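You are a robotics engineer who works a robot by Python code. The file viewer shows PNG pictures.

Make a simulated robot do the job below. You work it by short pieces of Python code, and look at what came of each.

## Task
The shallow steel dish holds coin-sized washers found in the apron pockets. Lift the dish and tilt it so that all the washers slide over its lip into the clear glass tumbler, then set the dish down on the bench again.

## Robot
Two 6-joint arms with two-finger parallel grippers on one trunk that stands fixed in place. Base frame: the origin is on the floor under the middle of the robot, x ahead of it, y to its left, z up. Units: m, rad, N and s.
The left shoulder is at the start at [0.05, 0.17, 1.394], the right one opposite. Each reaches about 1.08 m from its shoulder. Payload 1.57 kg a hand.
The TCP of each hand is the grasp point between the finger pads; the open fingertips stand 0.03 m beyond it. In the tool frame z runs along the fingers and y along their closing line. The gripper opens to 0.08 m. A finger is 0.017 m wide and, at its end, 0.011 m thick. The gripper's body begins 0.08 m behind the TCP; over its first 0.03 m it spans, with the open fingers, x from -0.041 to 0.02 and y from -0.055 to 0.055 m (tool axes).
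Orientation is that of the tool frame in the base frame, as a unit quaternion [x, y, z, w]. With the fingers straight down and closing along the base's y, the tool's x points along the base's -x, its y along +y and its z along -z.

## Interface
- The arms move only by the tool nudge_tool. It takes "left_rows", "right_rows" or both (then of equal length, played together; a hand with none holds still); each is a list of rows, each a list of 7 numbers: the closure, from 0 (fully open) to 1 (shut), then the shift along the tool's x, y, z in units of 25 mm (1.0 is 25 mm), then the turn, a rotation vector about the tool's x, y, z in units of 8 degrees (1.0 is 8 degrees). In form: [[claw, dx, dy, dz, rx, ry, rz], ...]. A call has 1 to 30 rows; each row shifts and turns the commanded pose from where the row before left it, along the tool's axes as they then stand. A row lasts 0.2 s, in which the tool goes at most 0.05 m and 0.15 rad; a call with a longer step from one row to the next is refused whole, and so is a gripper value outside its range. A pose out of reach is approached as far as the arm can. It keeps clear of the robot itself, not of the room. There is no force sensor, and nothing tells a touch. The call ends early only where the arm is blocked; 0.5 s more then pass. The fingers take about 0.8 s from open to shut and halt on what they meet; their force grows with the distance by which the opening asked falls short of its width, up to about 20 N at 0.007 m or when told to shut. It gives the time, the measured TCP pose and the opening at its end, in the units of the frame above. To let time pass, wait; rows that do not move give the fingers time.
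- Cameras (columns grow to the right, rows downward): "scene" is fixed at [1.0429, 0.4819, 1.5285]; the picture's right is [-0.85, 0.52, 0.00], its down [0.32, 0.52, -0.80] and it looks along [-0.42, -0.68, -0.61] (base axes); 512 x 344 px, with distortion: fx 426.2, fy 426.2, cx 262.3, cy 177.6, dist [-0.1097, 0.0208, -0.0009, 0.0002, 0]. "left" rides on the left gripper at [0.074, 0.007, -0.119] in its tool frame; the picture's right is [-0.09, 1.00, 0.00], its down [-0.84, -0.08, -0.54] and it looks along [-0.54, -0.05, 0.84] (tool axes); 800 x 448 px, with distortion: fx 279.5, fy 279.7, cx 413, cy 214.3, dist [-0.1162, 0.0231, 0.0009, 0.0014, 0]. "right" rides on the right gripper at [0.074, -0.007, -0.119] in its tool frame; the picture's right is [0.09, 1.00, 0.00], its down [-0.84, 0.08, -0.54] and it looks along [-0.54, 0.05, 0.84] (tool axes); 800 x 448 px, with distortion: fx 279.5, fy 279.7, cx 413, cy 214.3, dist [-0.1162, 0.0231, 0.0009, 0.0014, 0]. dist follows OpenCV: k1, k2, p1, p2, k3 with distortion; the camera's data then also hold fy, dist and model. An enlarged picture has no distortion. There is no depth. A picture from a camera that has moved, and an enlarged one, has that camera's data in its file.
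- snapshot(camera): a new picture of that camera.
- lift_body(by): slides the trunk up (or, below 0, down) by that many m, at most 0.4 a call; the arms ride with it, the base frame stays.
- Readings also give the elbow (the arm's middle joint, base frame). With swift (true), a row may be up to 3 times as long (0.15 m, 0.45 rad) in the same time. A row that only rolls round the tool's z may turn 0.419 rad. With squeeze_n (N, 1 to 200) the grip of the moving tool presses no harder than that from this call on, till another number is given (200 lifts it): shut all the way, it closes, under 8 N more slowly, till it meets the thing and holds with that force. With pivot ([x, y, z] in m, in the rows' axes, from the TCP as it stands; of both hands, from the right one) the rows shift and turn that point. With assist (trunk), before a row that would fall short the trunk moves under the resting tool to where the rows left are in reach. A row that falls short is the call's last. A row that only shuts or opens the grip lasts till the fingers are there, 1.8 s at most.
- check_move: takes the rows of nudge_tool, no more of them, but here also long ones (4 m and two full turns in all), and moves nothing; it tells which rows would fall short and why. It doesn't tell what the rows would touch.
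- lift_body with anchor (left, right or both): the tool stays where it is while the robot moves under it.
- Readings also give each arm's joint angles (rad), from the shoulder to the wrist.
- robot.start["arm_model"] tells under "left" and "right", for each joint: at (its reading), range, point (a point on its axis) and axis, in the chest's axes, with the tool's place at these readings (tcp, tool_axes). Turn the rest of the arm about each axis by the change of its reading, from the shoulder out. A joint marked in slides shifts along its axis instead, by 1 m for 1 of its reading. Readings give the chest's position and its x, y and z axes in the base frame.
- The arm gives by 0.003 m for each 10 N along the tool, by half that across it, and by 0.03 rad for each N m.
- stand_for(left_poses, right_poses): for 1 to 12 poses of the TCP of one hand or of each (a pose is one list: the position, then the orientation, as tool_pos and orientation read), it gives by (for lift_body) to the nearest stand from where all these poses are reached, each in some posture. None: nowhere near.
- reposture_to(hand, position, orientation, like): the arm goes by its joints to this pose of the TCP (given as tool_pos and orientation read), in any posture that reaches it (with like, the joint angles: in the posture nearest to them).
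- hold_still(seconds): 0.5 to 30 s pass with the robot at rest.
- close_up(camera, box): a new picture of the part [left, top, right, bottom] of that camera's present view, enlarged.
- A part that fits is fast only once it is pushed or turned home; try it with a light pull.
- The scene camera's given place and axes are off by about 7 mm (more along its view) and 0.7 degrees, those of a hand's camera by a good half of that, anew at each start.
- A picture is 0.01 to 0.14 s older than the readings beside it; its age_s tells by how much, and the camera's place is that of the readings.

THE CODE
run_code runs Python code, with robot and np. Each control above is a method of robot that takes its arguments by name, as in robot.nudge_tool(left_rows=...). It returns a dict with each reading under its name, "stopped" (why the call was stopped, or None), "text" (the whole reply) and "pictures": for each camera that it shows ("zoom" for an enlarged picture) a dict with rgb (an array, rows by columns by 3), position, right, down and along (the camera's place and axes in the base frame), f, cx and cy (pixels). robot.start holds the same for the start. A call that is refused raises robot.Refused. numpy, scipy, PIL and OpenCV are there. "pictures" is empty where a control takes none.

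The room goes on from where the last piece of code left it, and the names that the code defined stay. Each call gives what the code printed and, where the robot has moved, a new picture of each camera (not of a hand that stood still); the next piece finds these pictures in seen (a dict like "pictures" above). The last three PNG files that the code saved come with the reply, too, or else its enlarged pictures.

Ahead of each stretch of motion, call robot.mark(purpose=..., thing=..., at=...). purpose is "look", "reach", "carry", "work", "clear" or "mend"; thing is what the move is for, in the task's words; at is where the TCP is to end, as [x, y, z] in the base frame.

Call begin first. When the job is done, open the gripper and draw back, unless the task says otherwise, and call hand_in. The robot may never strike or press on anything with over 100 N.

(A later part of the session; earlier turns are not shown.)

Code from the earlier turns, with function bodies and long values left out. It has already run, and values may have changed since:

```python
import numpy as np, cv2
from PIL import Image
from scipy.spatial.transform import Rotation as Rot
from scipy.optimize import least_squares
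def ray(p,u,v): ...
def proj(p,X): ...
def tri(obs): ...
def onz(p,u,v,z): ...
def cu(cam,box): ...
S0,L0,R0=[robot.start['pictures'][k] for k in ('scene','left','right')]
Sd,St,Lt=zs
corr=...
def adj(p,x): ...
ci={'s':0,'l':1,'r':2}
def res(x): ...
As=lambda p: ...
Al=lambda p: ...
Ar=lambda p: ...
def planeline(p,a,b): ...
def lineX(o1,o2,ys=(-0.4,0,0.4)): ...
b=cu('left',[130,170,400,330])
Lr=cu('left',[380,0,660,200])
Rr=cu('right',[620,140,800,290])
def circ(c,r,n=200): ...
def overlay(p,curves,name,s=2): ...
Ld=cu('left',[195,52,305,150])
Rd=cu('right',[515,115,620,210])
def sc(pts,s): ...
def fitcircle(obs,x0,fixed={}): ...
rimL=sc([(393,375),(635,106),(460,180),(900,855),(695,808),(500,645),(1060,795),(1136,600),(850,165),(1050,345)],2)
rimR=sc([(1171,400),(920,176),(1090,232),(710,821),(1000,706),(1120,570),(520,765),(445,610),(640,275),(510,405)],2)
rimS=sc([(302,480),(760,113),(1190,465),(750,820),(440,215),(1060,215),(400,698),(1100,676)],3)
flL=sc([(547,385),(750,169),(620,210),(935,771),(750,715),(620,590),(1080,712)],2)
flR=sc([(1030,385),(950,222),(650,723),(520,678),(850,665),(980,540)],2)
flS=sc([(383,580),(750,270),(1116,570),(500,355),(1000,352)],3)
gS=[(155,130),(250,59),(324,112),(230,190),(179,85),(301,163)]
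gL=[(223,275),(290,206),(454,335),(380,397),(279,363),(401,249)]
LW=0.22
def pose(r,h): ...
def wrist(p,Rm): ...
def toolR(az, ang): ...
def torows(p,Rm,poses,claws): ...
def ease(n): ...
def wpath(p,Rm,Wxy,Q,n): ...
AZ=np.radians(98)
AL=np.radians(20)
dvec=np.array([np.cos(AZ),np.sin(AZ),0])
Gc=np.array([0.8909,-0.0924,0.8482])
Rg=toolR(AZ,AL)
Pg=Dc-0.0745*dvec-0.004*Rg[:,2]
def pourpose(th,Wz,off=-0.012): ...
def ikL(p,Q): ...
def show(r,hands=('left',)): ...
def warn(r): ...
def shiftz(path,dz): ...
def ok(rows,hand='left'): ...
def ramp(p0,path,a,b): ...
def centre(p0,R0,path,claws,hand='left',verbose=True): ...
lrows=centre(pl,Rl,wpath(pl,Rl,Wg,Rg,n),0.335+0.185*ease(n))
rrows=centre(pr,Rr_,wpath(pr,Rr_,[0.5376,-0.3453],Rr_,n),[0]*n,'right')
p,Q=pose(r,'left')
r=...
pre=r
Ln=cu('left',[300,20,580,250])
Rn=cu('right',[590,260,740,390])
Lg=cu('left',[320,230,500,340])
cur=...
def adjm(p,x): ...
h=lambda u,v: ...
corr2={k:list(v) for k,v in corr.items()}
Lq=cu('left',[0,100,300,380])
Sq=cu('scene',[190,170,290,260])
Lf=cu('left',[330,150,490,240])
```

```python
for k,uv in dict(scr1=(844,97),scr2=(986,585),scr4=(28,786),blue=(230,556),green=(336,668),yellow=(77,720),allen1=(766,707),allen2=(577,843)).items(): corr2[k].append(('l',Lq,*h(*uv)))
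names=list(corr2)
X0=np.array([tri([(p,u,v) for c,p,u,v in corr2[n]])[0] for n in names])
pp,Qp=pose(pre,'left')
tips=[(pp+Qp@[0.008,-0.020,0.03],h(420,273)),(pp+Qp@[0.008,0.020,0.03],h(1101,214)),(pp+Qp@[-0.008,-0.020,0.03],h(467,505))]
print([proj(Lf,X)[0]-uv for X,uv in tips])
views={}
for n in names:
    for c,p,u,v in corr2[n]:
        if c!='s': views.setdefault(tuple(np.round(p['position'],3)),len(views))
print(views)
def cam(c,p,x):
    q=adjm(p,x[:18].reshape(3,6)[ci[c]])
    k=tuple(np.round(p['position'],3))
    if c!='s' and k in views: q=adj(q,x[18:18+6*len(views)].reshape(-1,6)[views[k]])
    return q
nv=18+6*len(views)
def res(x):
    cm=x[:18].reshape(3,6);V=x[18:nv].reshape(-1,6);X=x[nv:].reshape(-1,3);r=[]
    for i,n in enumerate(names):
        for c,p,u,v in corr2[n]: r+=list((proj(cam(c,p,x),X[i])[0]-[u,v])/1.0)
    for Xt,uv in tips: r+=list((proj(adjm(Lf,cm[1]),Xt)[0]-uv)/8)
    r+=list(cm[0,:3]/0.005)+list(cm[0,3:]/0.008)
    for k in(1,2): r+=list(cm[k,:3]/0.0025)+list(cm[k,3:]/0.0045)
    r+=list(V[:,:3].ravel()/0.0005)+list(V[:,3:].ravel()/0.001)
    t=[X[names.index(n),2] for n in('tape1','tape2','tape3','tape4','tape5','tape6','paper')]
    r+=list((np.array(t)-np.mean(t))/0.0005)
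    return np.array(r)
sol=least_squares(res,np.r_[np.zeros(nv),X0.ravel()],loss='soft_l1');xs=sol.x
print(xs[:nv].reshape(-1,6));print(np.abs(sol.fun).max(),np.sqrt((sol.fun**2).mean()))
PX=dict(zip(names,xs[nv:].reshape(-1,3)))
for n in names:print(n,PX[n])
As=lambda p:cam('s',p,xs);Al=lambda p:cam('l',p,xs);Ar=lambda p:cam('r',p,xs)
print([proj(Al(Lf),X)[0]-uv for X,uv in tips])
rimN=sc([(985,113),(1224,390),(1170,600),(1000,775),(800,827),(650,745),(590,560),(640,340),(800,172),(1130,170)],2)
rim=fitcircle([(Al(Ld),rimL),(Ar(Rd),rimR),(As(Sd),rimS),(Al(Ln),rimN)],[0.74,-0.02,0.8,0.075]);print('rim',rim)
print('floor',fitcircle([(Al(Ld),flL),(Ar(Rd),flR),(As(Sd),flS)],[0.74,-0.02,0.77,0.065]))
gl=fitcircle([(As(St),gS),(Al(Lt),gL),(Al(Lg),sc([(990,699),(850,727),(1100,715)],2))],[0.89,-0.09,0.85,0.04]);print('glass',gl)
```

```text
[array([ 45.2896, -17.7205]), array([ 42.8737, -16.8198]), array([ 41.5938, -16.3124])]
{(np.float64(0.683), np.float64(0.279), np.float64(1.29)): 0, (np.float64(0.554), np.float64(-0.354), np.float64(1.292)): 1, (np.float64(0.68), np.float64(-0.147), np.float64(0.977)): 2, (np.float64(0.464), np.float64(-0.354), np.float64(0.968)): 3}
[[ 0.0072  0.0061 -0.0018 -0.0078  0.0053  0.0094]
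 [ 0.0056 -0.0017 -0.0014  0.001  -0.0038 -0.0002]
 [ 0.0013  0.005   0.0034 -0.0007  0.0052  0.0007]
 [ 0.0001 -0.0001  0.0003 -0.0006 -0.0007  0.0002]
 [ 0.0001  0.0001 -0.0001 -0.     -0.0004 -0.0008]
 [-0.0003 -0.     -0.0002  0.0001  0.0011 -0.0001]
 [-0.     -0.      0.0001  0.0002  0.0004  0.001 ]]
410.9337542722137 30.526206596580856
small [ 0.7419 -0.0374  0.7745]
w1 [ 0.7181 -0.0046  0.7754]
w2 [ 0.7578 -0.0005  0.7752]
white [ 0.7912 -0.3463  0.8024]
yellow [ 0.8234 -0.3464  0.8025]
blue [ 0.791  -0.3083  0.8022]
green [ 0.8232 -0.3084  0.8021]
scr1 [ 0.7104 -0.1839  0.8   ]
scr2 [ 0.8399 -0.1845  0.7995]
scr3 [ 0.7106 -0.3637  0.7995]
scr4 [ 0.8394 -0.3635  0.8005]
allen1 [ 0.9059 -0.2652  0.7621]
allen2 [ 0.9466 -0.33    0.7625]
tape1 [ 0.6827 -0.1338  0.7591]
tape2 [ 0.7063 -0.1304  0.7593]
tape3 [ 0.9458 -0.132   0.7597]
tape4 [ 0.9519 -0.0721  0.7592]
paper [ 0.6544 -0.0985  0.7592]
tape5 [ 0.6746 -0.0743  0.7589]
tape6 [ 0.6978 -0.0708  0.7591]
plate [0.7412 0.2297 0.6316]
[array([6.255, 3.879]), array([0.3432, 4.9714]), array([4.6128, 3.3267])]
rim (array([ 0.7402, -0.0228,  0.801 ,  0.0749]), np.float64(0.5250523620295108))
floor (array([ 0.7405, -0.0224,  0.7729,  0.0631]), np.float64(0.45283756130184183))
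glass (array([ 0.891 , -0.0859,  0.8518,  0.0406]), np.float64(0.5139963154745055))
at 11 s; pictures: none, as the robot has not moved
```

```python
corr2['plate']=corr2['plate'][:2]
X0=np.array([tri([(p,u,v) for c,p,u,v in corr2[n]])[0] for n in names])
sol=least_squares(res,np.r_[np.zeros(nv),X0.ravel()],loss='soft_l1');xs=sol.x
print(xs[:nv].reshape(-1,6));print(np.abs(sol.fun).max(),np.sqrt((sol.fun**2).mean()))
PX=dict(zip(names,xs[nv:].reshape(-1,3)))
for n in ('small','w1','w2','tape1','tape3','plate'):print(n,PX[n])
print([proj(Al(Lf),X)[0]-uv for X,uv in tips])
rim=fitcircle([(Al(Ld),rimL),(Ar(Rd),rimR),(As(Sd),rimS),(Al(Ln),rimN)],[0.74,-0.02,0.8,0.075]);print('rim',rim)
print('floor',fitcircle([(Al(Ld),flL),(Ar(Rd),flR),(As(Sd),flS)],[0.74,-0.02,0.77,0.065]))
gl=fitcircle([(As(St),gS),(Al(Lt),gL),(Al(Lg),sc([(990,699),(850,727),(1100,715)],2))],[0.89,-0.09,0.85,0.04]);print('glass',gl)
Dc=rim[0][:3];Gc=gl[0][:3]
Pg=Dc-0.0742*dvec-0.004*Rg[:,2];print('Pg',Pg,'now',pp,'diff',Pg-pp)
overlay(As(Sq),[np.array([pp+Qp@[sx*0.008,sy*0.02,0.03] for sx in(-1,1) for sy in(-1,1)])],'o1.png',3)
```

```text
[[ 0.0071  0.0072 -0.0013 -0.0063  0.0052  0.0086]
 [ 0.0056 -0.0015 -0.0015  0.0019 -0.0038 -0.0013]
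 [ 0.0025  0.0052  0.0032 -0.0012  0.0032 -0.0003]
 [ 0.0001 -0.0001  0.0003 -0.0005 -0.0006  0.0003]
 [ 0.0001  0.     -0.      0.0001 -0.     -0.    ]
 [-0.0003 -0.     -0.0002  0.      0.001  -0.0002]
 [ 0.      0.0001  0.     -0.     -0.      0.0001]]
3.1431439990147965 0.5622081950379195
small [ 0.7417 -0.0377  0.7748]
w1 [ 0.718  -0.005   0.7756]
w2 [ 0.7577 -0.0008  0.7753]
tape1 [ 0.6826 -0.1341  0.7596]
tape3 [ 0.9455 -0.1319  0.7601]
plate [0.692  0.2456 0.7599]
[array([7.0691, 3.4762]), array([0.7558, 4.9839]), array([5.2325, 2.8621])]
rim (array([ 0.74  , -0.023 ,  0.8012,  0.0748]), np.float64(0.544049091788333))
floor (array([ 0.7403, -0.0227,  0.7731,  0.0631]), np.float64(0.4563032901247952))
glass (array([ 0.8909, -0.0859,  0.852 ,  0.0406]), np.float64(0.498674129909654))
Pg [ 0.7505 -0.0979  0.805 ] now [ 0.7491 -0.1021  0.863 ] diff [ 0.0014  0.0042 -0.058 ]
at 11 s; pictures: o1.png
```

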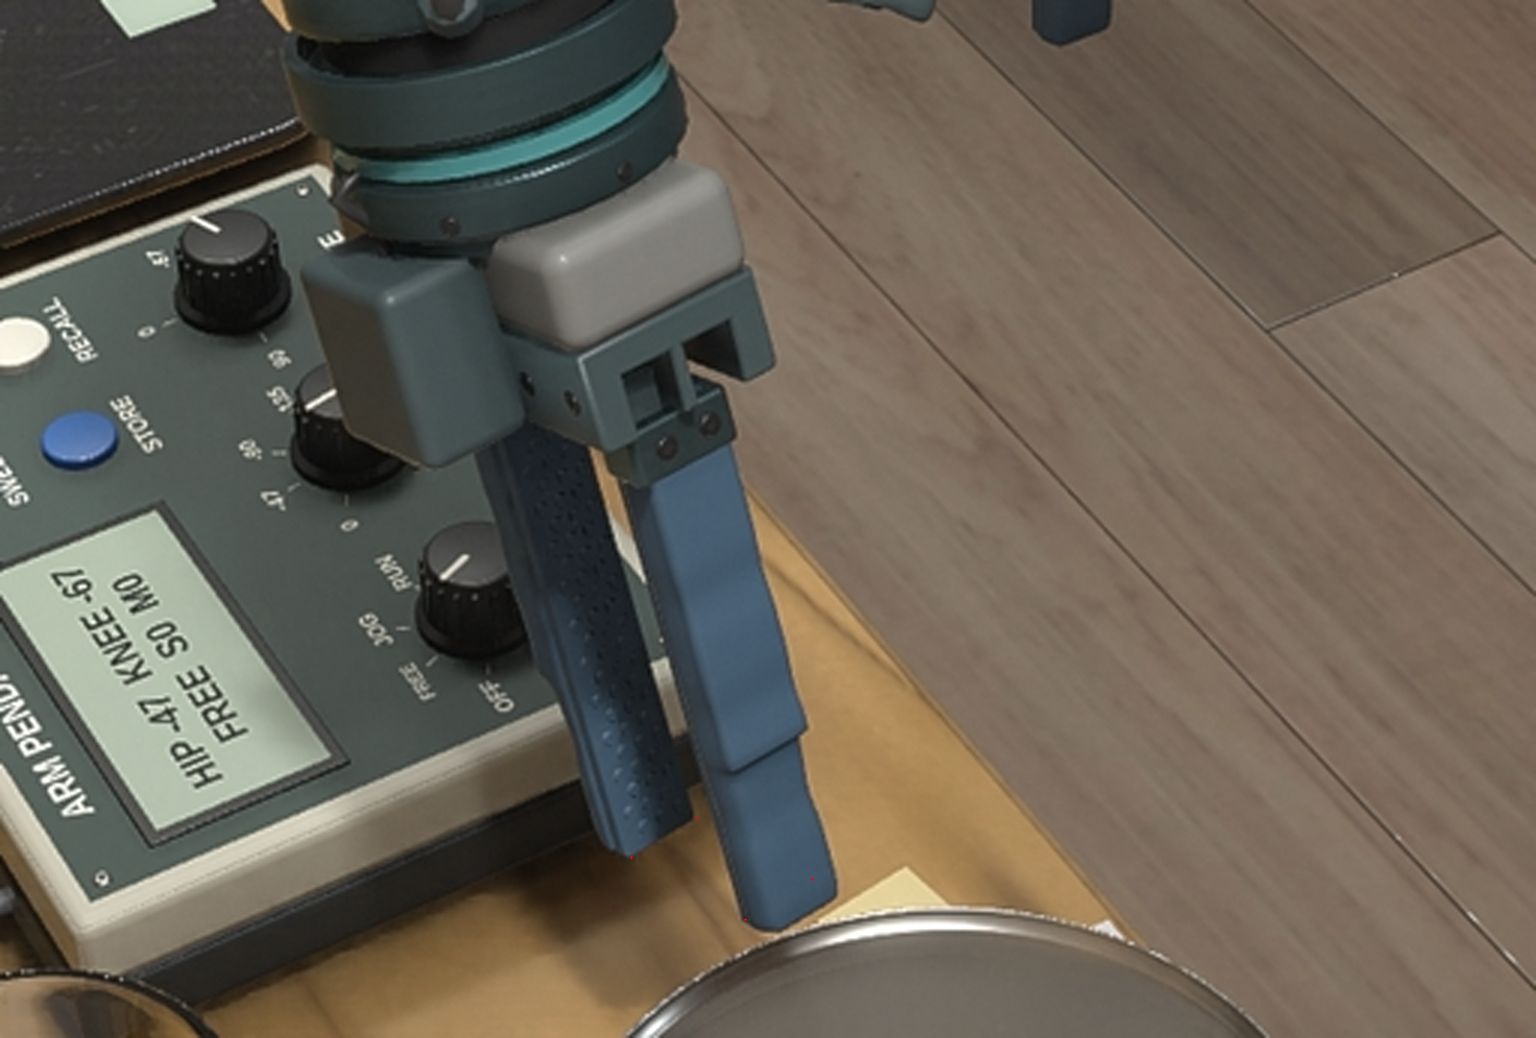

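```python
robot.mark(purpose='reach',thing='steel dish',at=[float(v) for v in Pg])
r=robot.lift_body(by=float(Pg[2]-pp[2]));show(r);warn(r)
p,Q=pose(r,'left');dl=Pg-p;print('left to go',dl)
low=r
```

```text
t 12.6 stopped None chest [0.0013, -0.0007, 1.0121]
left [ 0.7489 -0.1032  0.8036] W [ 0.7586 -0.1772  1.0105] z [-0.0443  0.3366 -0.9406] y [-0.1259  0.9321  0.3395] w 0.039 [-0.456, 0.0, 0.178, 0.209, -0.291, -1.758, 0.564]
left to go [0.0016 0.0053 0.0014]
at 13 s; pictures: scene, right, left
```

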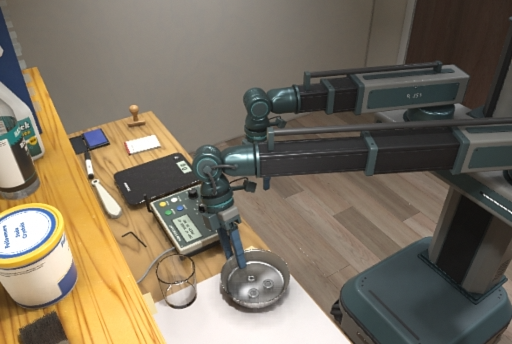

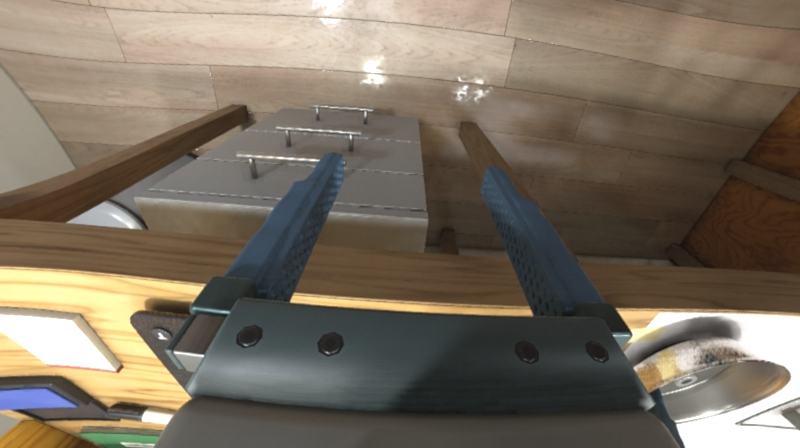

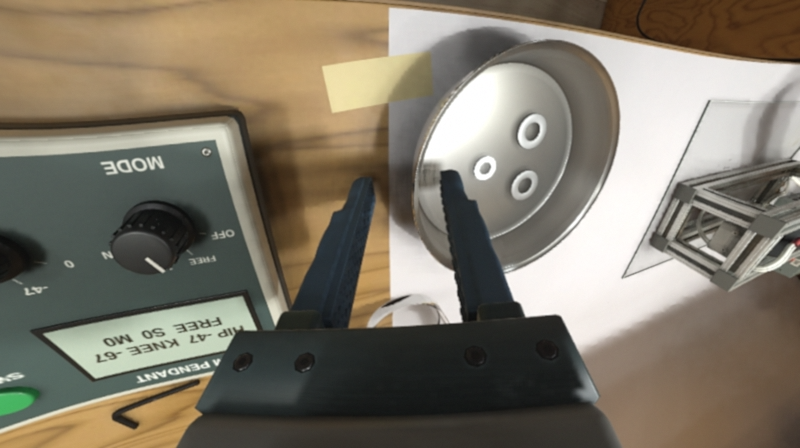

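```python
tgt=Dc-0.0751*dvec;dl=np.r_[tgt[:2]-p[:2],0];print(dl)
path=[(p+dl*s,Q) for s in (0.5,1,1,1,1,1,1)]
rows=torows(p,Q,path,[0.6,0.7,0.8,0.88,0.94,1,1])
print(robot.check_move(left_rows=rows)['text'])
if ok(rows):
    r=robot.nudge_tool(left_rows=rows);show(r);warn(r)
    grasp=r
    Lh=cu('left',[380,20,660,290])
    cur=[circ(Dc,0.0748,80),circ([Dc[0],Dc[1],0.7731],0.0631,80)]
    overlay(Al(Lh),cur,'o1.png')
```

```text
[0.0015 0.0058 0.    ]
every row is in reach
t 16.1 stopped None chest [0.0012, -0.0004, 1.0112]
left [ 0.7494 -0.0978  0.805 ] W [ 0.7588 -0.1727  1.0116] z [-0.0426  0.3404 -0.9393] y [-0.1261  0.9308  0.3431] w 0.0025 [-0.449, 0.0, 0.178, 0.209, -0.297, -1.758, 0.555]
at 16 s; pictures: scene, left, o1.png
```

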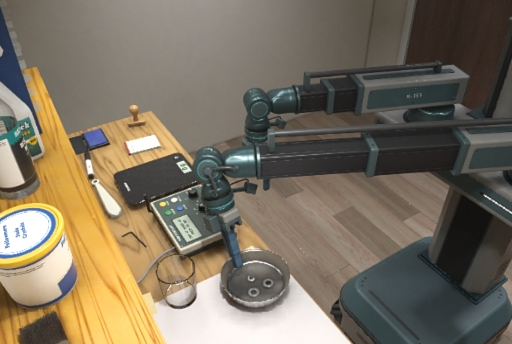

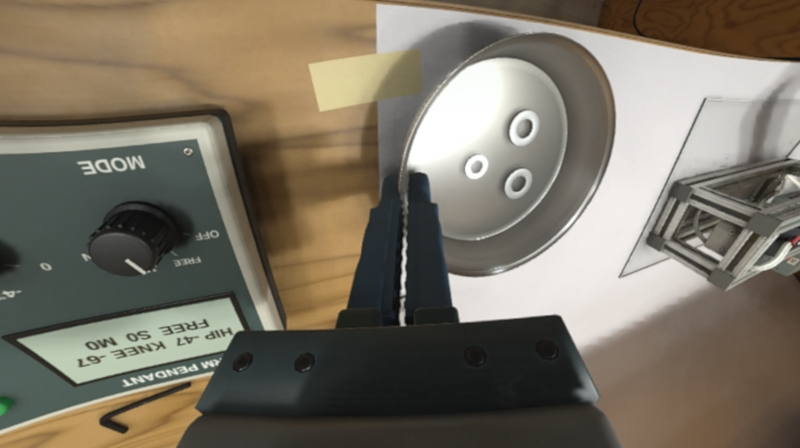

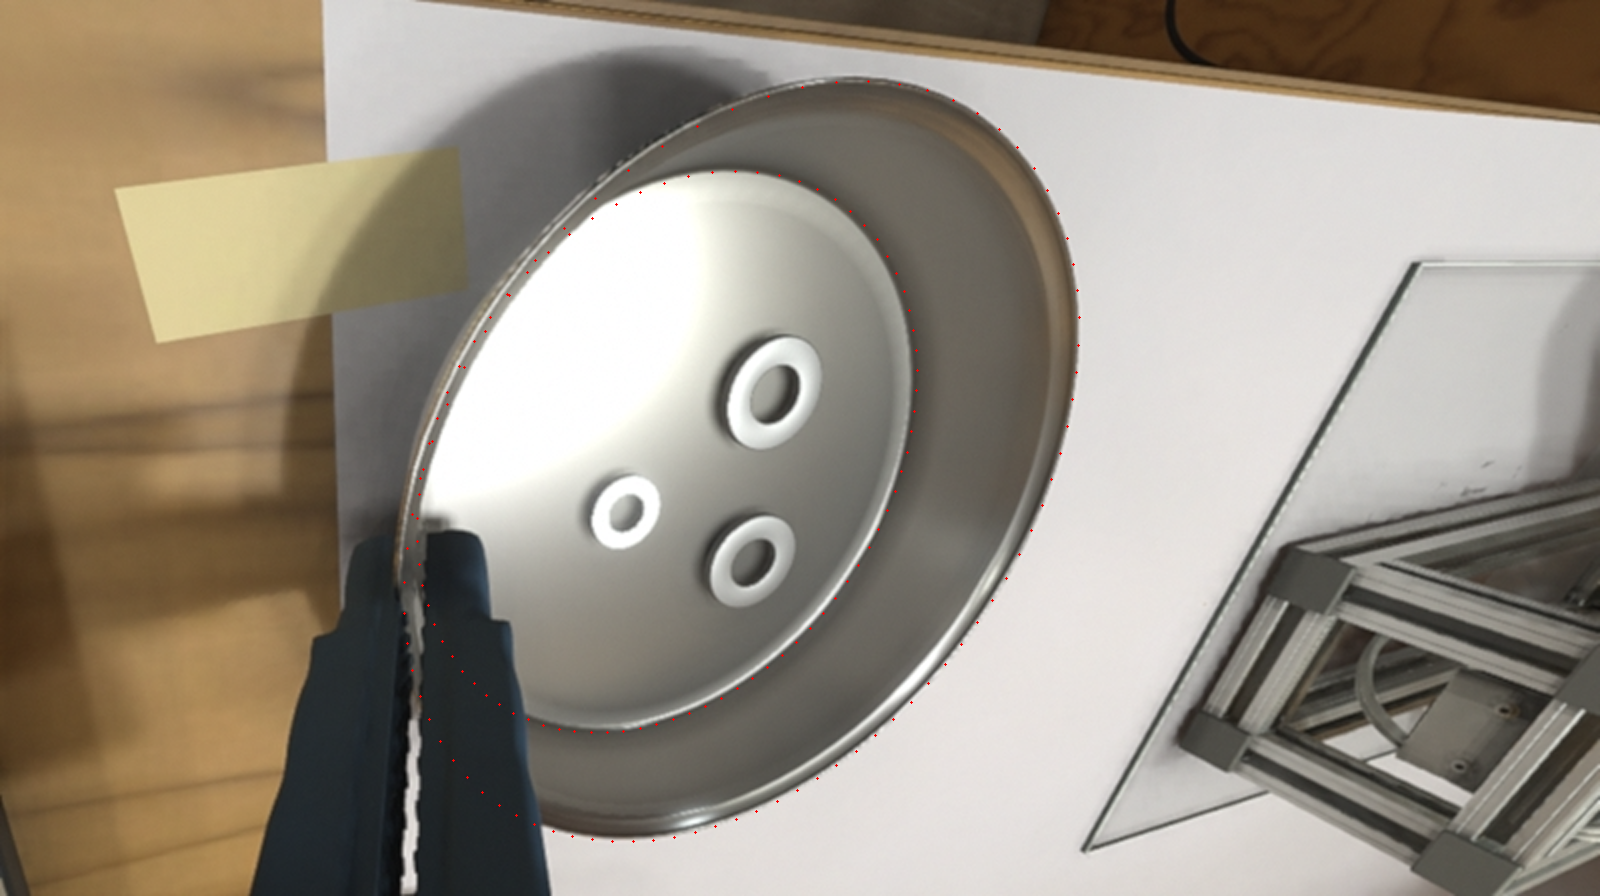

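```python
pg,Qg=pose(grasp,'left')
toT=lambda X:(np.atleast_2d(X)-pg)@Qg
dishT=dict(rim=toT(circ(Dc,0.075,120)),floor=toT(circ([Dc[0],Dc[1],0.772],0.064,120)),foot=toT(circ([Dc[0],Dc[1],0.760],0.045,120)))
allT=np.vstack(list(dishT.values()))
for th in range(0,125,10):
    Q=toolR(AZ,AL-np.radians(th));print(th,[round(float((LW*Q[:,2]+v@Q.T)[:,2].min()),4) for v in dishT.values()])
robot.mark(purpose='carry',thing='steel dish',at=[0.903,-0.17,1.0])
r=robot.lift_body(by=0.157);show(r);warn(r)
up=r;p,Q=pose(r,'left')
Lh2=cu('left',[380,20,660,290]);overlay(Al(Lh2),[p+v@Q.T for k,v in dishT.items() if k!='foot'],'o1.png')
```

```text
0 [-0.2108, -0.24, -0.252]
10 [-0.2466, -0.2735, -0.282]
20 [-0.2751, -0.2988, -0.3036]
30 [-0.2952, -0.315, -0.3159]
40 [-0.3064, -0.3217, -0.3186]
50 [-0.3082, -0.3186, -0.3117]
60 [-0.3007, -0.3058, -0.2953]
70 [-0.284, -0.2837, -0.2699]
80 [-0.2587, -0.253, -0.2363]
90 [-0.2256, -0.2146, -0.1956]
100 [-0.1856, -0.1696, -0.1488]
110 [-0.1399, -0.1196, -0.0976]
120 [-0.09, -0.0659, -0.0434]
t 18.4 stopped None chest [0.0021, -0.0005, 1.1684]
left [ 0.7505 -0.099   0.9605] W [ 0.7607 -0.1734  1.1673] z [-0.0464  0.3383 -0.9399] y [-0.1255  0.9315  0.3415] w 0.0025 [-0.45, 0.0, 0.178, 0.209, -0.295, -1.759, 0.557]
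at 18 s; pictures: scene, right, left, o1.png
```

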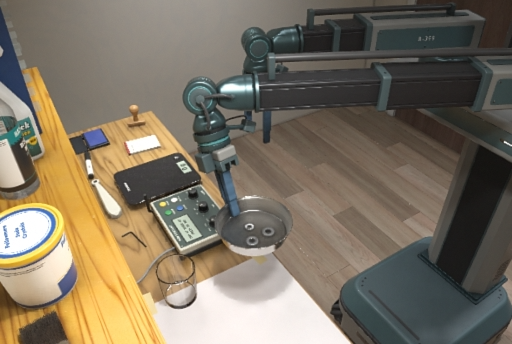

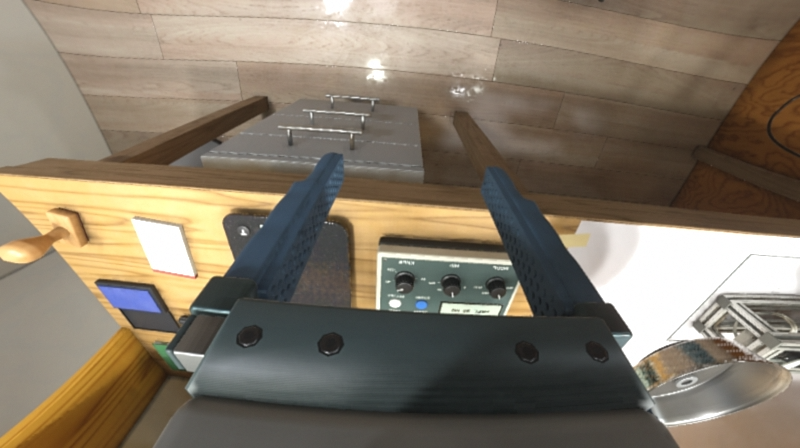

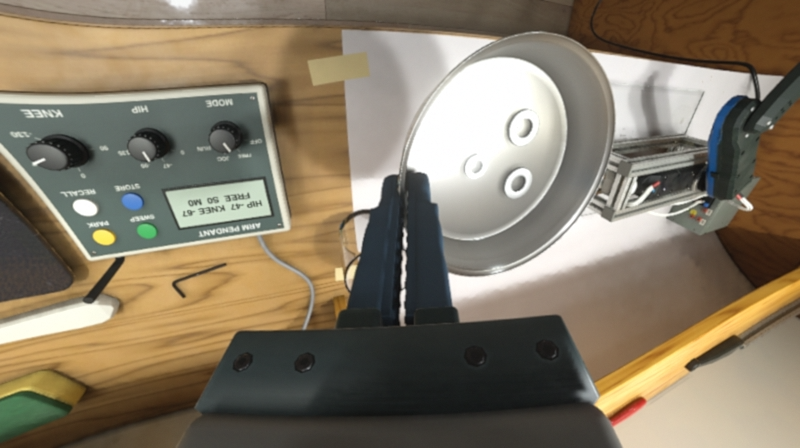

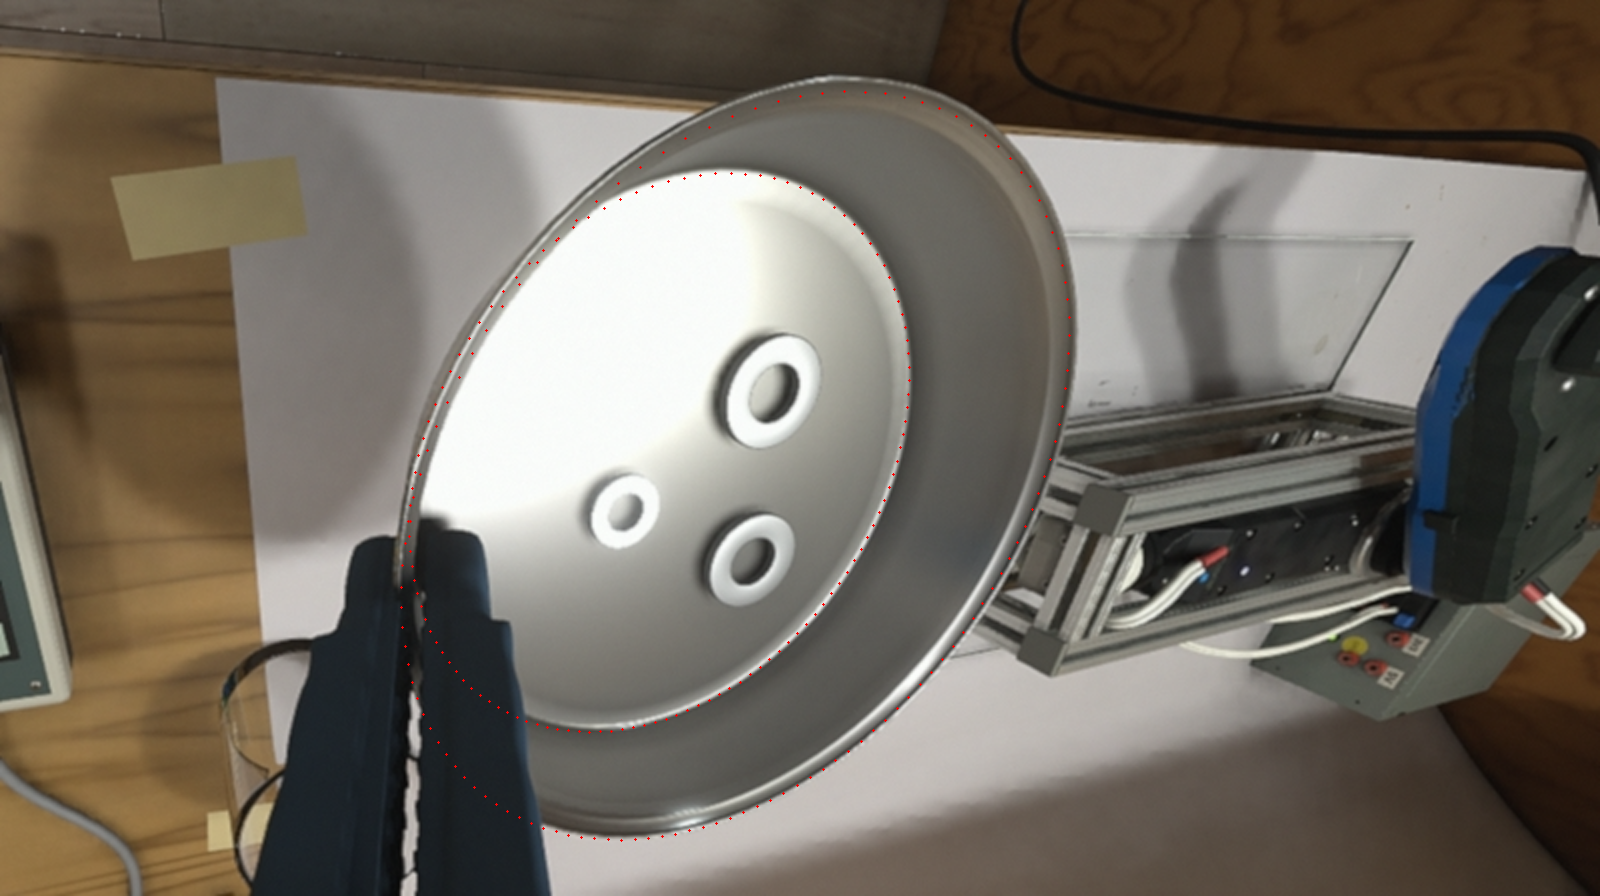

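```python
def band(f,c=0.0):
    if not f(c):
        c=next(c+e for e in (0.002,-0.002,0.004,-0.004,0.006,-0.006) if f(c+e))
    out=[]
    for sg in(-1,1):
        a,b=c,c+sg*0.006
        for _ in range(4):
            m=(a+b)/2
            if f(m):a=m
            else:b=m
        out.append((a+b)/2)
    return np.mean(out),out[1]-out[0]
def calib(p,Q):
    a,w=band(lambda e:ok(torows(p,Q,[(p+[0,0,e],Q)],[1])))
    g=[]
    for D in (np.array([-0.16,0,0]),np.array([0,0.16,0])):
        b,w2=band(lambda e:ok(torows(p,Q,[(p+D*s+[0,0,a+e*s],Q) for s in (0,.25,.5,.75,1)],[1]*5)))
        g.append(b/D.sum())
    print('band',round(a,4),round(w,4),'slope',np.array(g));return a,np.array(g)
def fix(p,Q,path,cal):
    a,g=cal;W0=wrist(p,Q)
    return [(q+[0,0,a+g@(wrist(q,Rm)-W0)[:2]],Rm) for q,Rm in path]
# surface points of the dish, in the tool frame
surf=np.vstack([dishT['rim']*k+dishT['floor']*(1-k) for k in np.linspace(0,1,7)]+[dishT['foot']])
lipT=toT(Dc+0.075*dvec)[0];print(lipT)
grim=circ(Gc,0.0406,120)
from scipy.spatial import cKDTree
gt=cKDTree(np.vstack([grim-[0,0,k] for k in (0,0.01,0.02,0.03)]))
def report(path):
    for i,(q,Rm) in enumerate(path):
        X=q+surf@Rm.T;lip=q+Rm@lipT
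        print(i,'lip-G',lip-Gc,'tilt %.1f'%np.degrees(np.arccos((Rm@Qg.T)[2,2])),'gap %.3f'%gt.query(X)[0].min(),'xmax %.3f'%X[:,0].max(),'W',wrist(q,Rm))
def dishR(th): return Rot.from_rotvec(np.cross([0,0,1],dvec)*np.radians(th)).as_matrix()@Qg
def pourW(th,off=-0.012,lat=0.0):
    Rm=dishR(th);return wrist(Gc+off*dvec+lat*np.cross(dvec,[0,0,1])-Rm@lipT,Rm)[:2]
sm=lambda s:(lambda u:u*u*(3-2*u))(np.clip(s,0,1))
p,Q=pose(r,'left');W0=wrist(p,Q);W1=pourW(62);n=26;path=[]
e0=Rot.from_matrix(Q@Qg.T).as_rotvec()
for s in np.arange(1,n+1)/n:
    Rm=Rot.from_rotvec(e0*(1-sm(s))).as_matrix()@dishR(62*sm(s/0.85))
    W=np.array([W0[0]+(W1[0]-W0[0])*sm((s-0.3)/0.7),W0[1]+(W1[1]-W0[1])*sm(s/0.95),W0[2]])
    path.append((W+LW*Rm[:,2],Rm))
report(path)
cal=calib(p,Q);rows=torows(p,Q,fix(p,Q,path,cal),[1]*n);print(robot.check_move(left_rows=rows)['text'])
```

```text
[-0.0002  0.1399  0.0551]
0 lip-G [-0.1601  0.1353  0.1031] tilt 0.5 gap 0.094 xmax 0.816 W [ 0.7607 -0.1727  1.1673]
1 lip-G [-0.1596  0.1335  0.099 ] tilt 1.5 gap 0.091 xmax 0.817 W [ 0.7607 -0.1706  1.1673]
2 lip-G [-0.1587  0.1305  0.0926] tilt 3.2 gap 0.087 xmax 0.818 W [ 0.7607 -0.1671  1.1673]
3 lip-G [-0.1575  0.1263  0.0844] tilt 5.5 gap 0.082 xmax 0.819 W [ 0.7607 -0.1626  1.1673]
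4 lip-G [-0.1559  0.1208  0.0749] tilt 8.2 gap 0.076 xmax 0.820 W [ 0.7607 -0.157   1.1673]
5 lip-G [-0.154   0.114   0.0647] tilt 11.3 gap 0.069 xmax 0.822 W [ 0.7607 -0.1505  1.1673]
6 lip-G [-0.1518  0.1058  0.0542] tilt 14.8 gap 0.062 xmax 0.824 W [ 0.7607 -0.1433  1.1673]
7 lip-G [-0.1493  0.0964  0.0439] tilt 18.6 gap 0.055 xmax 0.827 W [ 0.7607 -0.1354  1.1673]
8 lip-G [-0.1452  0.0859  0.0344] tilt 22.5 gap 0.048 xmax 0.830 W [ 0.7622 -0.1269  1.1673]
9 lip-G [-0.1389  0.0744  0.0259] tilt 26.7 gap 0.039 xmax 0.836 W [ 0.7655 -0.118   1.1673]
10 lip-G [-0.131   0.0624  0.0189] tilt 30.8 gap 0.031 xmax 0.844 W [ 0.7704 -0.1089  1.1673]
11 lip-G [-0.1215  0.05    0.0134] tilt 35.0 gap 0.023 xmax 0.853 W [ 0.7767 -0.0996  1.1673]
12 lip-G [-0.111   0.0377  0.0096] tilt 39.2 gap 0.016 xmax 0.863 W [ 0.7842 -0.0902  1.1673]
13 lip-G [-0.0995  0.0258  0.0074] tilt 43.2 gap 0.011 xmax 0.874 W [ 0.7926 -0.0809  1.1673]
14 lip-G [-0.0875  0.0147  0.0067] tilt 47.0 gap 0.007 xmax 0.885 W [ 0.8017 -0.0718  1.1673]
15 lip-G [-0.0753  0.0047  0.0072] tilt 50.5 gap 0.006 xmax 0.897 W [ 0.8112 -0.0631  1.1673]
16 lip-G [-0.0631 -0.0038  0.0087] tilt 53.6 gap 0.007 xmax 0.909 W [ 0.8209 -0.0548  1.1673]
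17 lip-G [-0.0513 -0.0107  0.0108] tilt 56.4 gap 0.008 xmax 0.920 W [ 0.8307 -0.047   1.1673]
18 lip-G [-0.0401 -0.0156  0.013 ] tilt 58.7 gap 0.010 xmax 0.931 W [ 0.8401 -0.04    1.1673]
19 lip-G [-0.0298 -0.0185  0.0151] tilt 60.4 gap 0.012 xmax 0.941 W [ 0.8491 -0.0338  1.1673]
20 lip-G [-0.0207 -0.019   0.0165] tilt 61.6 gap 0.014 xmax 0.950 W [ 0.8573 -0.0285  1.1673]
21 lip-G [-0.0131 -0.017   0.0171] tilt 62.0 gap 0.014 xmax 0.957 W [ 0.8646 -0.0243  1.1673]
22 lip-G [-0.007  -0.014   0.0171] tilt 62.0 gap 0.014 xmax 0.963 W [ 0.8706 -0.0212  1.1673]
23 lip-G [-0.0023 -0.0123  0.0171] tilt 62.0 gap 0.013 xmax 0.968 W [ 0.8752 -0.0195  1.1673]
24 lip-G [ 0.0006 -0.0119  0.0171] tilt 62.0 gap 0.013 xmax 0.971 W [ 0.8782 -0.0191  1.1673]
25 lip-G [ 0.0017 -0.0119  0.0171] tilt 62.0 gap 0.013 xmax 0.972 W [ 0.8792 -0.0191  1.1673]
band -0.0002 0.006 slope [-0.0094  0.0082]
every row is in reach
at 18 s; pictures: scene
```

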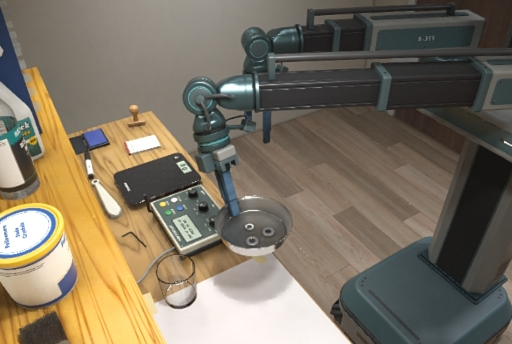

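```python
print('shelf edge',lineX((As(S0),(37,68),(165,343)),(Al(L0),(190,294),(780,253)),(-0.1,0.1)))
print('upright foot',onz(Al(b),397,140,0.76),onz(Al(b),413,139,0.76))
W1=pourW(66);n=30;path=[]
for s in np.arange(1,n+1)/n:
    Rm=Rot.from_rotvec(e0*(1-sm(s))).as_matrix()@dishR(66*sm(s/0.8))
    W=np.array([W0[0]+(W1[0]-W0[0])*sm((s-0.42)/0.58),W0[1]+(W1[1]-W0[1])*sm(s/0.88),W0[2]])
    path.append((W+LW*Rm[:,2],Rm))
report(path[10:])
rows=torows(p,Q,fix(p,Q,path,cal),[1]*n);print(robot.check_move(left_rows=rows)['text'])
print([ok(torows(p,Q,shiftz(fix(p,Q,path,cal),e),[1]*n)) for e in(-0.002,-0.0015,-0.001,0.001,0.0015,0.002)])
```

```text
shelf edge [[ 0.9887 -0.1     1.0017]
 [ 0.9888  0.1     1.0018]]
upright foot [ 1.001  -0.1402  0.76  ] [ 1.0013 -0.1247  0.76  ]
0 lip-G [-0.1421  0.0732  0.0219] tilt 29.0 gap 0.041 xmax 0.833 W [ 0.7607 -0.1077  1.1673]
1 lip-G [-0.1391  0.0619  0.0158] tilt 33.1 gap 0.037 xmax 0.835 W [ 0.7607 -0.098   1.1673]
2 lip-G [-0.1359  0.0504  0.0112] tilt 37.2 gap 0.034 xmax 0.838 W [ 0.7609 -0.0881  1.1673]
3 lip-G [-0.1309  0.0389  0.0082] tilt 41.2 gap 0.031 xmax 0.843 W [ 0.7628 -0.0781  1.1673]
4 lip-G [-0.124   0.0277  0.0068] tilt 45.2 gap 0.029 xmax 0.849 W [ 0.7667 -0.0683  1.1673]
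5 lip-G [-0.1155  0.0173  0.0068] tilt 48.9 gap 0.026 xmax 0.857 W [ 0.7722 -0.0587  1.1673]
6 lip-G [-0.1059  0.0078  0.008 ] tilt 52.5 gap 0.024 xmax 0.866 W [ 0.7792 -0.0494  1.1673]
7 lip-G [-0.0954 -0.0006  0.0102] tilt 55.7 gap 0.022 xmax 0.876 W [ 0.7872 -0.0405  1.1673]
8 lip-G [-0.0842 -0.0075  0.013 ] tilt 58.6 gap 0.021 xmax 0.887 W [ 0.7961 -0.0322  1.1673]
9 lip-G [-0.0728 -0.0129  0.016 ] tilt 61.1 gap 0.021 xmax 0.898 W [ 0.8057 -0.0246  1.1673]
10 lip-G [-0.0614 -0.0165  0.0189] tilt 63.2 gap 0.021 xmax 0.909 W [ 0.8155 -0.0177  1.1673]
11 lip-G [-0.0503 -0.0184  0.0213] tilt 64.7 gap 0.022 xmax 0.919 W [ 0.8255 -0.0117  1.1673]
12 lip-G [-0.0398 -0.0182  0.0229] tilt 65.7 gap 0.023 xmax 0.930 W [ 0.8353 -0.0067  1.1673]
13 lip-G [-0.0302 -0.016   0.0234] tilt 66.0 gap 0.022 xmax 0.939 W [ 0.8446 -0.0028  1.1673]
14 lip-G [-0.0216 -0.0134  0.0234] tilt 66.0 gap 0.022 xmax 0.948 W [ 0.8532 -0.0002  1.1673]
15 lip-G [-0.0139 -0.012   0.0234] tilt 66.0 gap 0.022 xmax 0.956 W [0.8608 0.0012 1.1673]
16 lip-G [-0.0075 -0.0119  0.0234] tilt 66.0 gap 0.022 xmax 0.962 W [0.8672 0.0013 1.1673]
17 lip-G [-0.0026 -0.0119  0.0234] tilt 66.0 gap 0.022 xmax 0.967 W [0.8721 0.0013 1.1673]
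18 lip-G [ 0.0006 -0.0119  0.0234] tilt 66.0 gap 0.022 xmax 0.970 W [0.8753 0.0013 1.1673]
19 lip-G [ 0.0017 -0.0119  0.0234] tilt 66.0 gap 0.022 xmax 0.971 W [0.8764 0.0013 1.1673]
every row is in reach
[True, True, True, True, False, False]
at 18 s; pictures: scene
```

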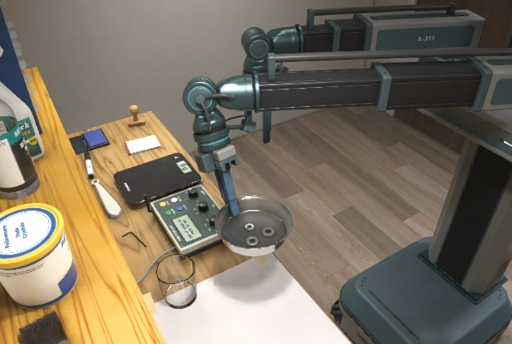

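```python
rows=torows(p,Q,shiftz(fix(p,Q,path,cal),-0.0005),[1]*n)
assert ok(rows)
robot.mark(purpose='carry',thing='steel dish',at=[float(v) for v in path[-1][0]])
r=robot.nudge_tool(left_rows=rows);show(r);warn(r)
p,Q=pose(r,'left');report([(p,Q)])
def look(r,box=[380,20,720,330]):
    p,Q=pose(r,'left');cur=[p+v@Q.T for k,v in dishT.items() if k!='foot']+[circ(Gc,0.0406,60)]
    a=cu('left',box);overlay(Al(a),cur,'o1.png')
    s_=cu('scene',[120,200,250,320]);overlay(As(s_),[c[::2] for c in cur],'o2.png',2)
    return a,s_
La,Sa=look(r)
```

```text
t 24.6 stopped None chest [0.0023, -0.0003, 1.1684]
left [ 0.8995 -0.1533  1.0135] W [0.876  0.003  1.1666] z [ 0.1067 -0.7103 -0.6957] y [-0.0934  0.6895 -0.7183] w 0.0025 [-0.199, 0.0, 0.206, 0.236, 0.773, -1.323, 0.234]
0 lip-G [ 0.0016 -0.01    0.0227] tilt 66.0 gap 0.021 xmax 0.971 W [0.876  0.003  1.1666]
at 25 s; pictures: scene, left, o1.png, o2.png
```

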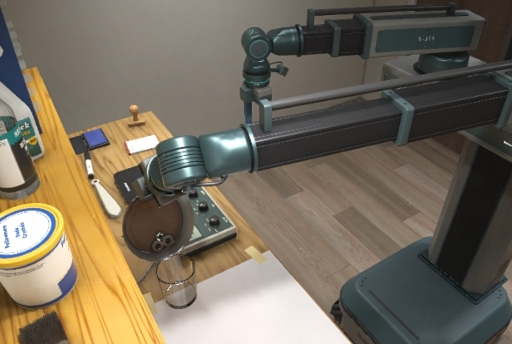

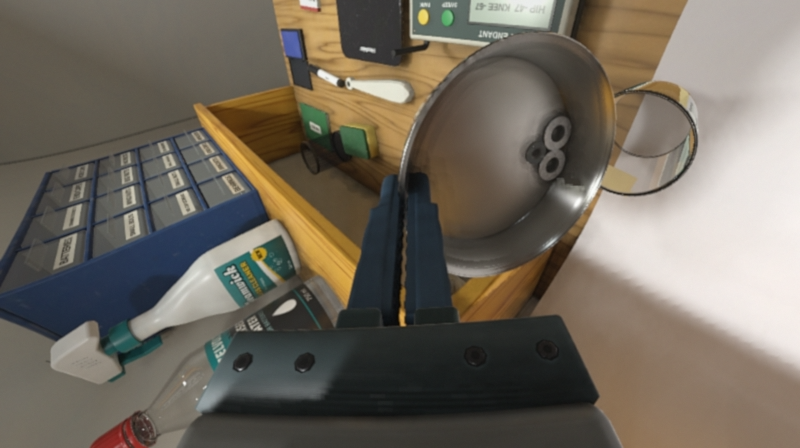

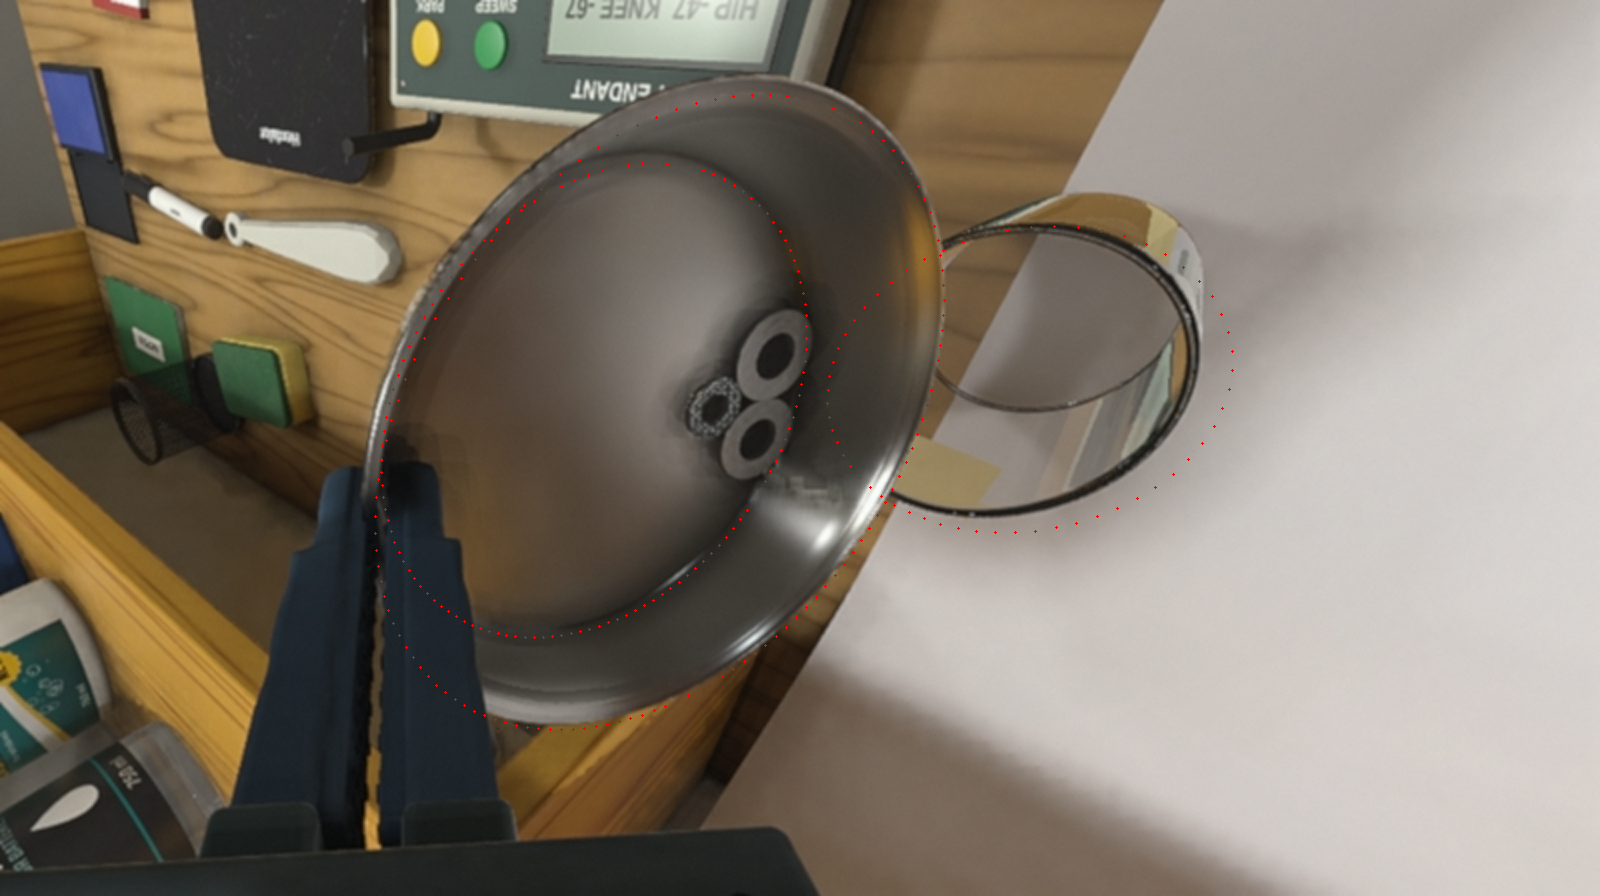

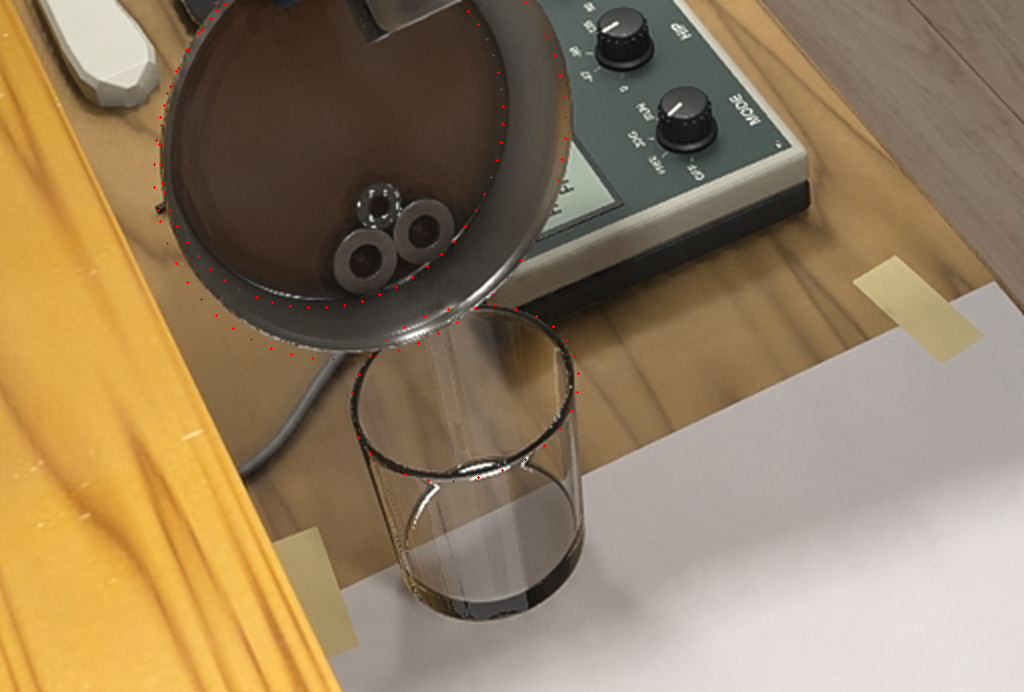

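```python
for k,uv in dict(yellow=(425,43),green=(490,45),scr4=(403,84)).items(): print(k,proj(Al(La),PX[k])[0],h(*uv))
gA=sc([(1030,224),(1130,245),(1200,350),(1170,440),(1080,500),(970,517),(900,500),(950,243)],2)
C=proj(Al(La),circ(Gc,0.0406,360));print('proj extent',C.min(0)*2,C.max(0)*2)
print(fitcircle([(Al(La),gA)],[0.89,-0.09,0.852,0.04],{2:0.852}))
print(fitcircle([(Al(La),gA)],[0.89,-0.09,0.852,0.04]))
print(fitcircle([(As(St),gS),(Al(Lt),gL),(Al(La),gA)],[0.89,-0.09,0.85,0.04]))
C=proj(Al(La),p+dishT['rim']@Q.T);print('dish extent',C.min(0)*2,C.max(0)*2)
def overlay2(p,curves,name,s=2):
    im=cv2.resize(np.ascontiguousarray(p['rgb']),None,fx=s,fy=s,interpolation=cv2.INTER_CUBIC)
    for C in curves: cv2.polylines(im,[np.round(((proj(p,C)+.5)*s-.5)*16).astype(np.int32)],False,(255,0,0),1,cv2.LINE_AA,4)
    Image.fromarray(im).save(name)
overlay2(Al(La),[p+v@Q.T for k,v in dishT.items() if k!='foot']+[circ(Gc,0.0406,60)],'o1.png')
```

```text
yellow [214.3559  21.4893] (212.25, 21.25)
green [246.9003  22.3835] (244.75, 22.25)
scr4 [202.7372  41.5144] (201.25, 41.75)
proj extent [826.2763 225.3581] [1230.9751  531.2263]
(array([ 0.8897, -0.0894,  0.852 ,  0.0389]), np.float64(0.3178498133281675))
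(array([ 0.81  , -0.0712,  1.0873,  0.    ]), np.float64(3.6769976213951324e-07))
(array([ 0.8913, -0.0897,  0.8478,  0.0405]), np.float64(1.0651265793842797))
dish extent [374.0309  93.7062] [942.5413 728.115 ]
at 25 s; pictures: o1.png
```

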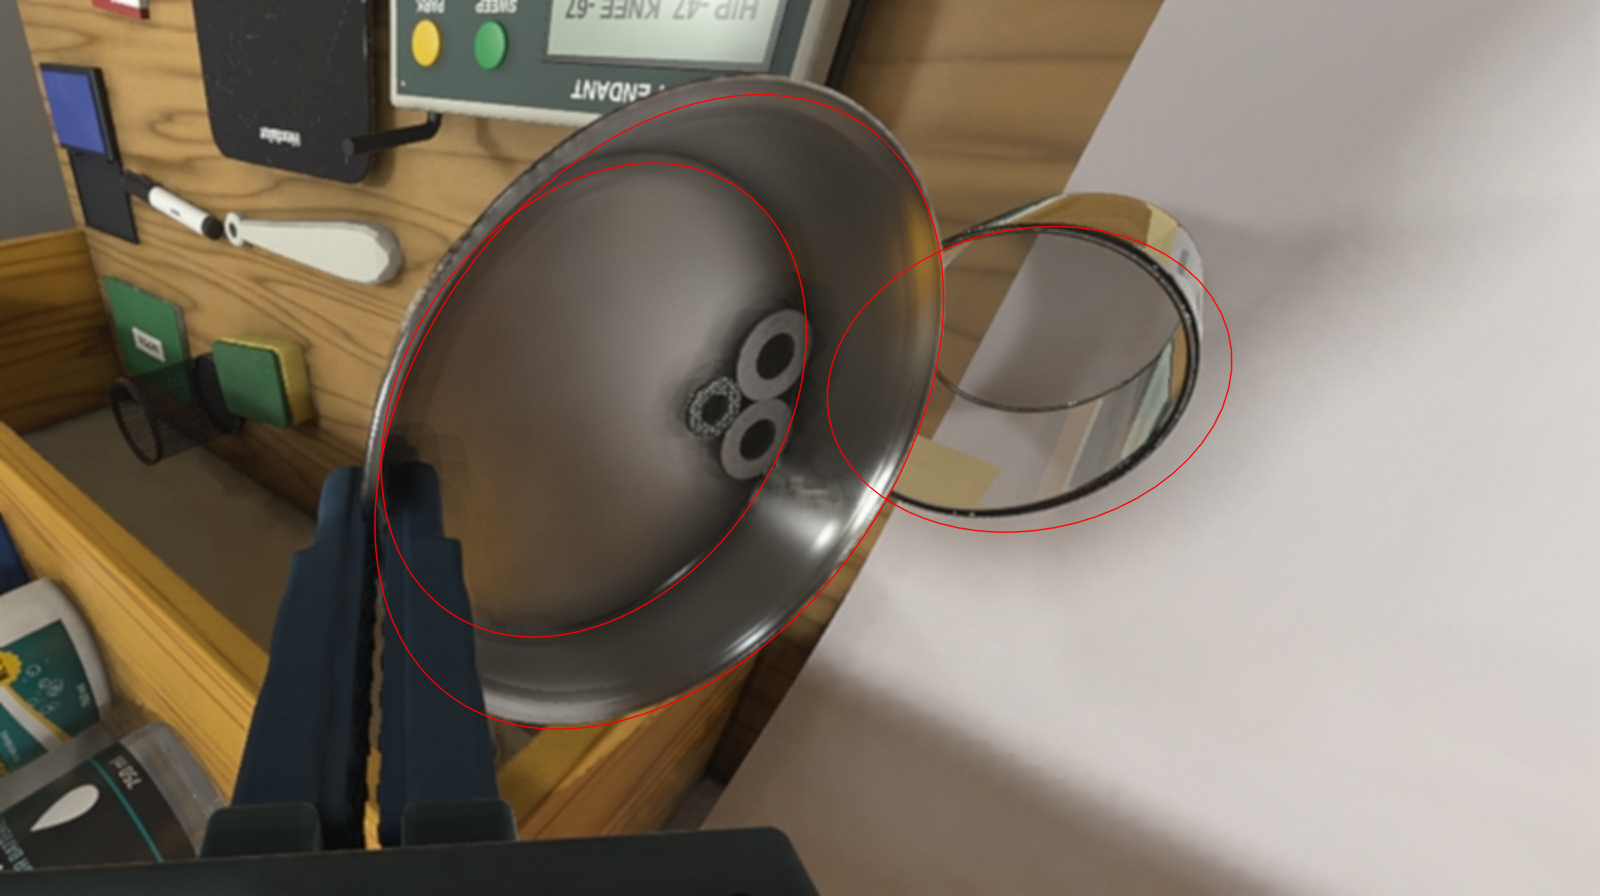

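```python
Lz=cu('left',[570,65,730,215]);Sz=cu('scene',[140,240,215,315])
print({a:b for a,b in Lz.items() if a!='rgb'})
print((np.array(Lz['position'])-p)@Q,(np.array(Lh['position'])-pg)@Qg,(np.array(Lh2['position'])-pose(up,'left')[0])@pose(up,'left')[1])
overlay2(Lz,[],'o1.png');overlay2(Sz,[],'o2.png',3)
```

```text
{'position': array([ 0.8122, -0.0752,  1.0911]), 'right': array([-0.0003,  0.6971, -0.7171]), 'down': array([0.7776, 0.4509, 0.4381]), 'along': array([ 0.6287, -0.5575, -0.5422]), 'f': 716.9, 'cx': -280.1, 'cy': 446.4, 'age_s': 0.044}
[ 0.0748  0.0063 -0.1188] [ 0.0718  0.0066 -0.1174] [ 0.0737  0.007  -0.119 ]
at 25 s; pictures: o1.png, o2.png
```

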